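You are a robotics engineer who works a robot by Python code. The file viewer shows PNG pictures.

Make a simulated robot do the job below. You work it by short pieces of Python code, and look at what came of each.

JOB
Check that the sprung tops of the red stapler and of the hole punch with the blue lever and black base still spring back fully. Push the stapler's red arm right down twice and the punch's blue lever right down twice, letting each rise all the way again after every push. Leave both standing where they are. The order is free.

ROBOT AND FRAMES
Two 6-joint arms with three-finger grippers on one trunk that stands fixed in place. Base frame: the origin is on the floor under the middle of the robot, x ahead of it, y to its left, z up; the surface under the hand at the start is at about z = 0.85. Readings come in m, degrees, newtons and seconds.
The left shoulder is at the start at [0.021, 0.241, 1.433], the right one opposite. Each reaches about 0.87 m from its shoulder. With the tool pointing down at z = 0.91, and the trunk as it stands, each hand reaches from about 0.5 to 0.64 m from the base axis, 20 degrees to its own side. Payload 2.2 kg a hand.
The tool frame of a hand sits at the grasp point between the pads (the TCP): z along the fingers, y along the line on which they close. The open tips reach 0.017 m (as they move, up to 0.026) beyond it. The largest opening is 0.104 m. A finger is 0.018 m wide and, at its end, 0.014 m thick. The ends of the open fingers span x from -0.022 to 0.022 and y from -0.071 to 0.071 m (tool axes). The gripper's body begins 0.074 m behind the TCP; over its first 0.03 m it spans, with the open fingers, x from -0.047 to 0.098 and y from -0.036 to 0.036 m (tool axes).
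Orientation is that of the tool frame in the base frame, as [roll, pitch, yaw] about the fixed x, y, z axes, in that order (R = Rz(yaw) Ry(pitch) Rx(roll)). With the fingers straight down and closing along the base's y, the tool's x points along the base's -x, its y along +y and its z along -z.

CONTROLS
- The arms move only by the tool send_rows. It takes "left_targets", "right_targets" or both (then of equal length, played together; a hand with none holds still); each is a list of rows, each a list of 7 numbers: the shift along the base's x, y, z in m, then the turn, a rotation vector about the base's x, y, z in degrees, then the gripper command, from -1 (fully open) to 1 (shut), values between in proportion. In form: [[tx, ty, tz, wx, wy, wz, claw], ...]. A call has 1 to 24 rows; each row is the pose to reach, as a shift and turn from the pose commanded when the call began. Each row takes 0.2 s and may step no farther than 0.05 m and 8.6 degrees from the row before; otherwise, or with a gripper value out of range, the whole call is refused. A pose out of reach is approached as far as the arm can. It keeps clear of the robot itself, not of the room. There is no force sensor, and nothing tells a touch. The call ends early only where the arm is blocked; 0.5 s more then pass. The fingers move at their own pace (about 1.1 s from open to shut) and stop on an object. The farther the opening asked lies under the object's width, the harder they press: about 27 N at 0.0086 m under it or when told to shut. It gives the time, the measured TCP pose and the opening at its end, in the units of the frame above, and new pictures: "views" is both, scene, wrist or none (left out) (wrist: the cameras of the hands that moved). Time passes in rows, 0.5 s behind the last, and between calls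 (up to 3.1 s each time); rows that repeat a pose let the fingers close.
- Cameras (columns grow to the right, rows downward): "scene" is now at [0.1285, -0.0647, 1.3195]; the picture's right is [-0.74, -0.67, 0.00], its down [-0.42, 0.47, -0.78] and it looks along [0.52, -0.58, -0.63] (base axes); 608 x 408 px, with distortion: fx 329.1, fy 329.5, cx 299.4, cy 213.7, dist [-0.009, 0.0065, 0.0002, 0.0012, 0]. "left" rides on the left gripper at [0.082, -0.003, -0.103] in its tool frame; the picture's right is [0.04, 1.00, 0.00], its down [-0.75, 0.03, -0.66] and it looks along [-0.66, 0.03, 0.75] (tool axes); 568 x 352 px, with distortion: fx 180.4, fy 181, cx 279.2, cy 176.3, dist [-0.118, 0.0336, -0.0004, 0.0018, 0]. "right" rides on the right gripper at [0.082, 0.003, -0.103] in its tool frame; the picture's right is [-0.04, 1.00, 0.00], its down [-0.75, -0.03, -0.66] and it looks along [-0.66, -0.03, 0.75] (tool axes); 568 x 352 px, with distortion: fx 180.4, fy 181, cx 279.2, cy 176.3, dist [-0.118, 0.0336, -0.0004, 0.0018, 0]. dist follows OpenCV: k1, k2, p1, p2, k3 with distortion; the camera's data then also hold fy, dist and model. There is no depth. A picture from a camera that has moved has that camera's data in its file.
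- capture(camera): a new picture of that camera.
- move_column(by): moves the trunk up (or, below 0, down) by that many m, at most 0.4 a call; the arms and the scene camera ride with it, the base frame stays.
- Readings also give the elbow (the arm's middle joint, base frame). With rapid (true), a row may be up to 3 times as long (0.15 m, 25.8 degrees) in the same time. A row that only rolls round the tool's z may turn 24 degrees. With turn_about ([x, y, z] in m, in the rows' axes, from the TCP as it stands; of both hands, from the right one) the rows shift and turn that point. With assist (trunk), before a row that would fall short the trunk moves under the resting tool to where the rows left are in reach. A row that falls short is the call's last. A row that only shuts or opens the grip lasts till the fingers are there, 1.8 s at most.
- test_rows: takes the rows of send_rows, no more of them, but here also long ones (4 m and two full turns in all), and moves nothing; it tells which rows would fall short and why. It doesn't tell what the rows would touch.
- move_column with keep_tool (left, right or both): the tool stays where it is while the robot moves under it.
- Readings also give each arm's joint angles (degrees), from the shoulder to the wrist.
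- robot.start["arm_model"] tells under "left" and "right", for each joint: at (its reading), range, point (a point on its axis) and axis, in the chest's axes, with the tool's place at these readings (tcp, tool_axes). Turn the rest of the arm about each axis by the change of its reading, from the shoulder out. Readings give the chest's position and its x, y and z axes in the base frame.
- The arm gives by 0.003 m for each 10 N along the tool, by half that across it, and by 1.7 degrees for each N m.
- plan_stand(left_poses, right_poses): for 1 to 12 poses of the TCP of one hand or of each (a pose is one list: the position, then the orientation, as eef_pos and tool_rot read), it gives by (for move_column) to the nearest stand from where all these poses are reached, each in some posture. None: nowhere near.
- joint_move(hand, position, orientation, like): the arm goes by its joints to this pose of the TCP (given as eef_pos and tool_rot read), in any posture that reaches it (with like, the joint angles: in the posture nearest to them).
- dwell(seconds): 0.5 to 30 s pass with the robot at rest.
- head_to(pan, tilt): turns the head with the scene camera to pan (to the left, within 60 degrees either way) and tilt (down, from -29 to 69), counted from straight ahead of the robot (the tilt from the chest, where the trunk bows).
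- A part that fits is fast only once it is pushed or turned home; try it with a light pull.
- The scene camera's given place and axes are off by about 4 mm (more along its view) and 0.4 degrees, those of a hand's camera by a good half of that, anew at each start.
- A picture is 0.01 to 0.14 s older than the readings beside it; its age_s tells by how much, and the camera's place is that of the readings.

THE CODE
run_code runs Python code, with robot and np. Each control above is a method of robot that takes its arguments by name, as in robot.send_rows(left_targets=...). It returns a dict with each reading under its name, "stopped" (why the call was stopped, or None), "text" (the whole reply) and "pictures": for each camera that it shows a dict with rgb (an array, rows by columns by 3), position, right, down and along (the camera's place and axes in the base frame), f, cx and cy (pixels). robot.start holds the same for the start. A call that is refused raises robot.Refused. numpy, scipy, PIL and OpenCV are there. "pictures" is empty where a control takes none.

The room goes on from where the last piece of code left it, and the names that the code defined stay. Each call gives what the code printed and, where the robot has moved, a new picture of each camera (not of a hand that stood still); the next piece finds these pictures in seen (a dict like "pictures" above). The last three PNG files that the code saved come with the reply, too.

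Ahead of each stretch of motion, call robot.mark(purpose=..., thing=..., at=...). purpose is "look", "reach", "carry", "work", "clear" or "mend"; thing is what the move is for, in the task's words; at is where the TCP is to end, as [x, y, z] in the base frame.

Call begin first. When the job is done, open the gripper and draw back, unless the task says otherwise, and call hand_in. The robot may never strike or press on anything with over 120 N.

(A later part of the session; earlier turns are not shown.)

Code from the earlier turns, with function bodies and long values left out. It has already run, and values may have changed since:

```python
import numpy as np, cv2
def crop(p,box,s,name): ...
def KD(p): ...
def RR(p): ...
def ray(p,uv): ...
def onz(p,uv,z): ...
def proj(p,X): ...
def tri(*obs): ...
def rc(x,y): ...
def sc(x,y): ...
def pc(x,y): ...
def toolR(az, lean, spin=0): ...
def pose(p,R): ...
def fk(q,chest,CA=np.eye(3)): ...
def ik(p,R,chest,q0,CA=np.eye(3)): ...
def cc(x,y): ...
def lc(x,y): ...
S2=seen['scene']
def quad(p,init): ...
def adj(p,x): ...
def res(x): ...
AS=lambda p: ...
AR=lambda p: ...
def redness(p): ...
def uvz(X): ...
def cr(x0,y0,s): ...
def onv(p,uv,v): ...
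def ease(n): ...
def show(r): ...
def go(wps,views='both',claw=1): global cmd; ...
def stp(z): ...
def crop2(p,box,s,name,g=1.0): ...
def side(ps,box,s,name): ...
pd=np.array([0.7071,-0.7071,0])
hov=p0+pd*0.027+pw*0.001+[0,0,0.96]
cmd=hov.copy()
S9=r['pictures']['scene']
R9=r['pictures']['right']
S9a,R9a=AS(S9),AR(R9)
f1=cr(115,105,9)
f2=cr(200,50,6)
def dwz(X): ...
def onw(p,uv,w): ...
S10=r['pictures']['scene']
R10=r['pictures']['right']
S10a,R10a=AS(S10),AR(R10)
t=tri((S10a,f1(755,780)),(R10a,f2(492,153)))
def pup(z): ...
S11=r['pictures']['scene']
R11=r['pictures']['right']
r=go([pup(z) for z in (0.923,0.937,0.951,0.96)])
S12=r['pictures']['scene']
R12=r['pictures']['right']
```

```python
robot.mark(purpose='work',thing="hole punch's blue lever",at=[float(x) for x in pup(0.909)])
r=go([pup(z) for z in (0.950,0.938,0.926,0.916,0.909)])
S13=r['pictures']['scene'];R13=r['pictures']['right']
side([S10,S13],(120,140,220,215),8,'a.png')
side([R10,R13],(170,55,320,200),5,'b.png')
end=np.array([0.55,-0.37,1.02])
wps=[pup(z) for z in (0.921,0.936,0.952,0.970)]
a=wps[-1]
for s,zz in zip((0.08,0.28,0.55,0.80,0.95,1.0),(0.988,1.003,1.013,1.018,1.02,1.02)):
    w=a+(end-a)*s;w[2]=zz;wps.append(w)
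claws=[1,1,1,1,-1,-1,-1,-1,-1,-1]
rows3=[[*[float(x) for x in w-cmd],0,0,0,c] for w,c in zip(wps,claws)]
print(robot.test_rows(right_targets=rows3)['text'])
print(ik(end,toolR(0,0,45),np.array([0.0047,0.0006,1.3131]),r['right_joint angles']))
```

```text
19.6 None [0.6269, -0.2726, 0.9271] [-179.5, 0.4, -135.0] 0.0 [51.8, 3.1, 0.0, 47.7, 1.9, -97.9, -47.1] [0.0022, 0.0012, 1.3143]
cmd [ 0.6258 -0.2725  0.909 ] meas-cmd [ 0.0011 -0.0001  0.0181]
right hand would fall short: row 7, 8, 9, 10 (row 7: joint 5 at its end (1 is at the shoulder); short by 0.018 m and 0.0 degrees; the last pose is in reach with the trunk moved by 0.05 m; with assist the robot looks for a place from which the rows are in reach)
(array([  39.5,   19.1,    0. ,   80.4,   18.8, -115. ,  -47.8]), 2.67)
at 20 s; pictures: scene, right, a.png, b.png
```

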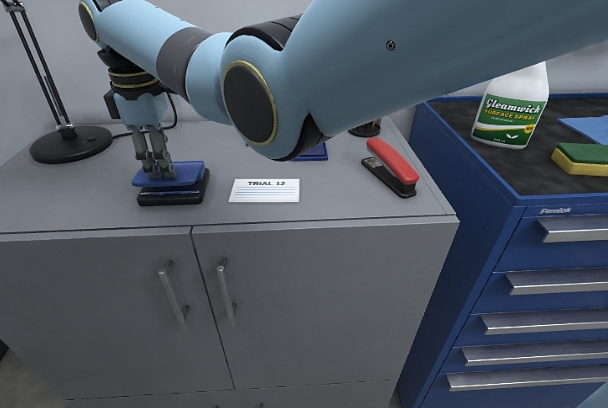

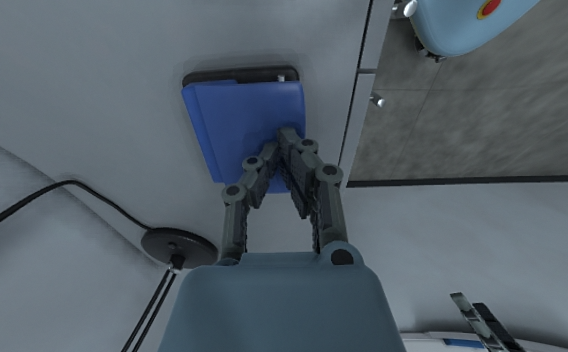

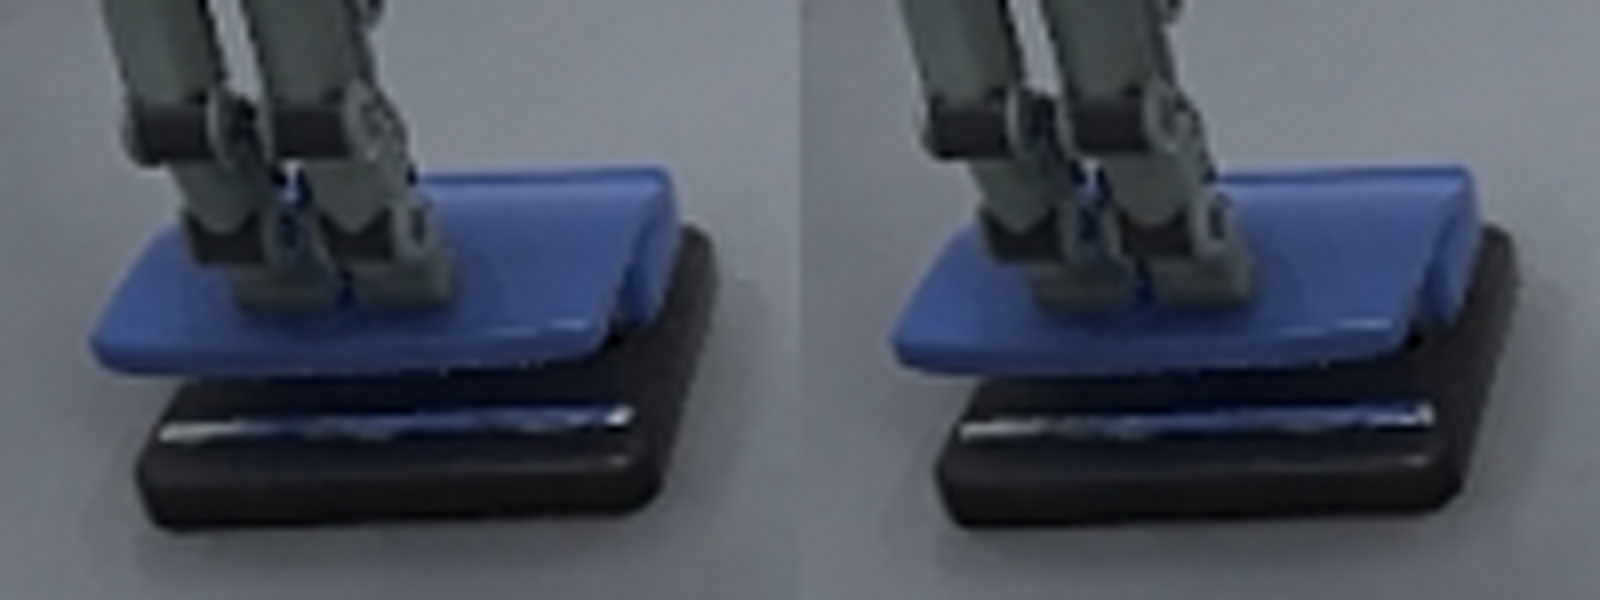

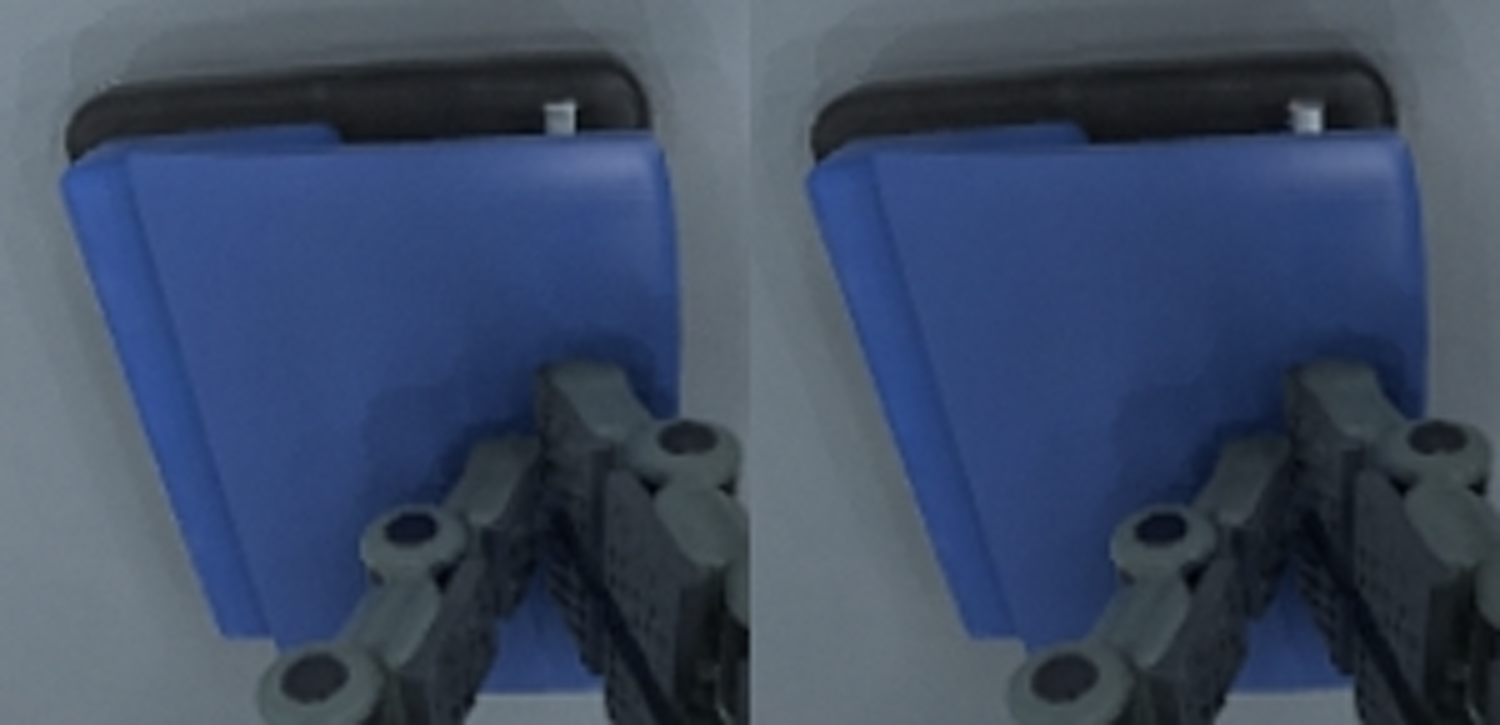

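```python
end=np.array([0.585,-0.33,1.04])
wps=[pup(z) for z in (0.921,0.936,0.952,0.971)];ln=[0,0,0,0]
a=wps[-1]
for s,zz,l in zip((0.08,0.28,0.55,0.80,0.95,1.0),(0.991,1.009,1.024,1.034,1.039,1.04),(3,9,15,20,24,25)):
    w=a+(end-a)*s;w[2]=zz;wps.append(w);ln.append(l)
rows3=[[*[float(x) for x in w-cmd],0,-l,0,c] for w,c,l in zip(wps,claws,ln)]
t=robot.test_rows(right_targets=rows3)['text'];print(t)
if 'every row is in reach' in t:
    robot.mark(purpose='clear',thing="hole punch's blue lever",at=[float(x) for x in end])
    r=robot.send_rows(right_targets=rows3,views='both');show(r);cmd=end.copy()
    S14=r['pictures']['scene']
    side([S2,S14],(120,140,220,215),8,'a.png')
    side([S2,S14],(345,115,435,205),8,'b.png')
```

```text
every row is in reach
22.2 None [0.5845, -0.329, 1.0398] [-161.7, 17.4, -132.3] 0.1039 [34.5, 15.1, 0.0, 96.5, 15.4, -104.7, -43.2] [0.0055, -0.0009, 1.3129]
at 22 s; pictures: scene, right, a.png, b.png
```

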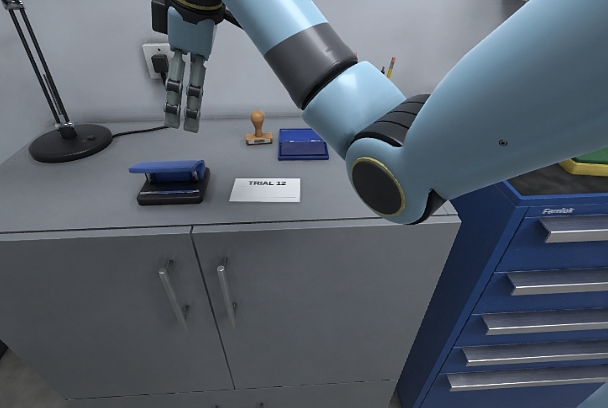

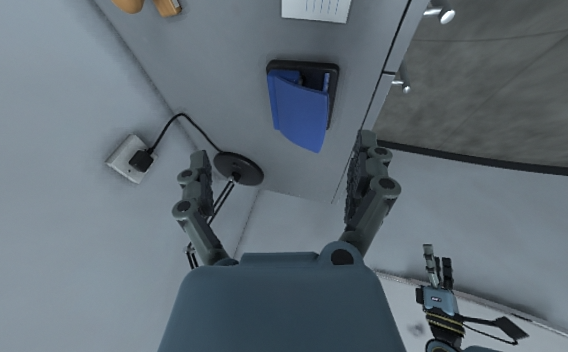

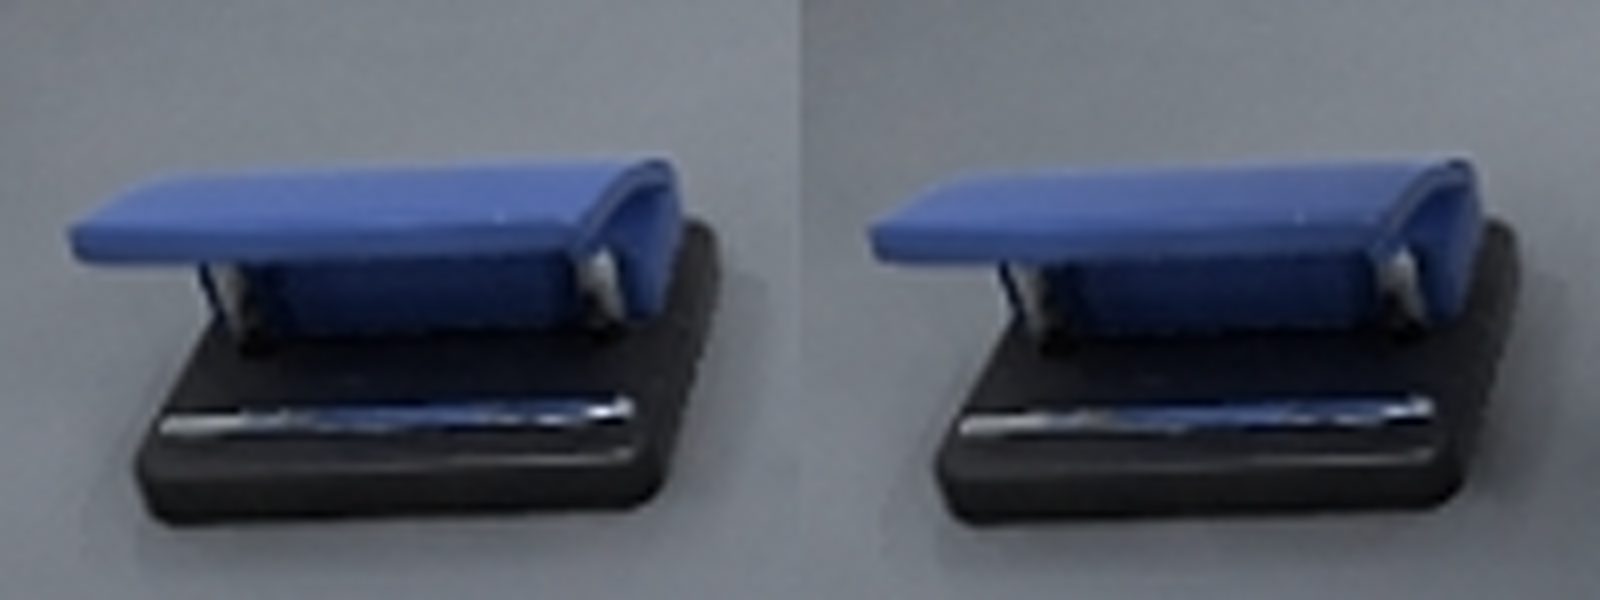

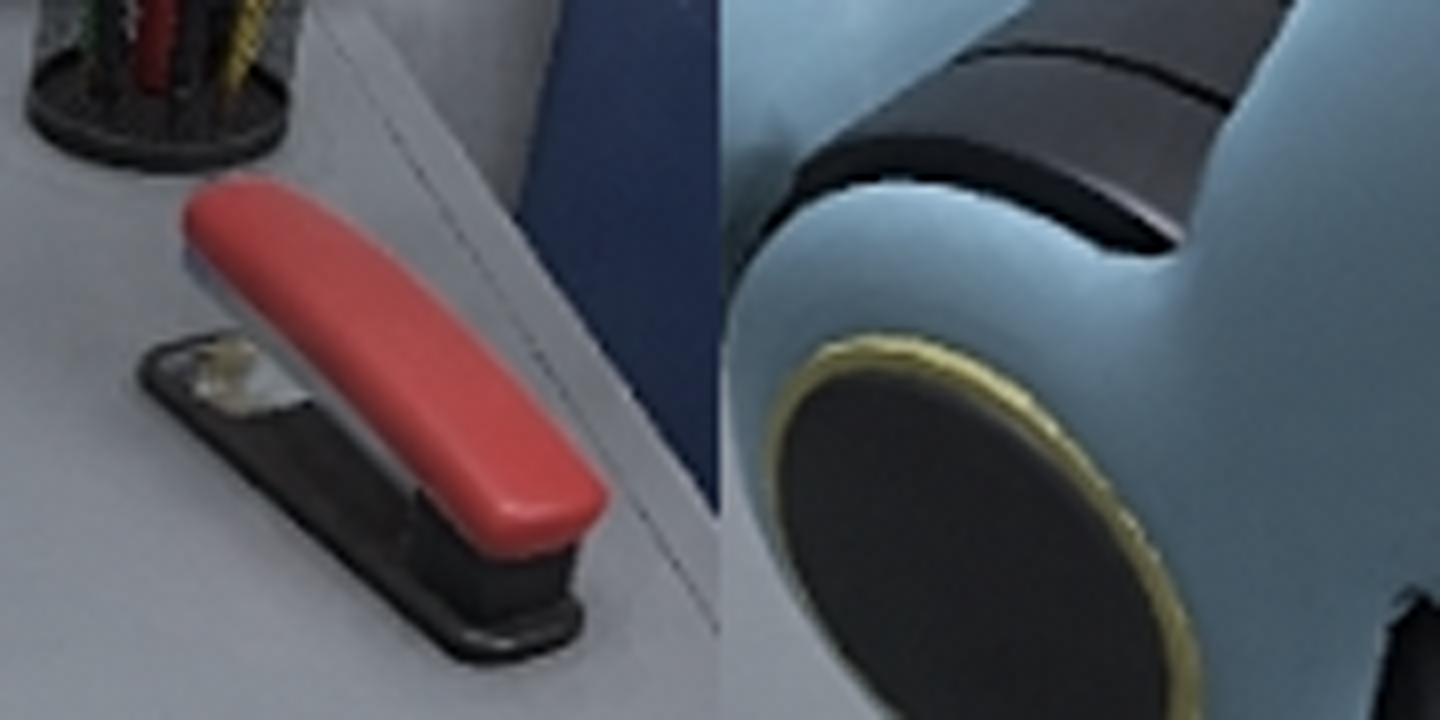

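Request:
hand_in()

```text
Handed in.
```

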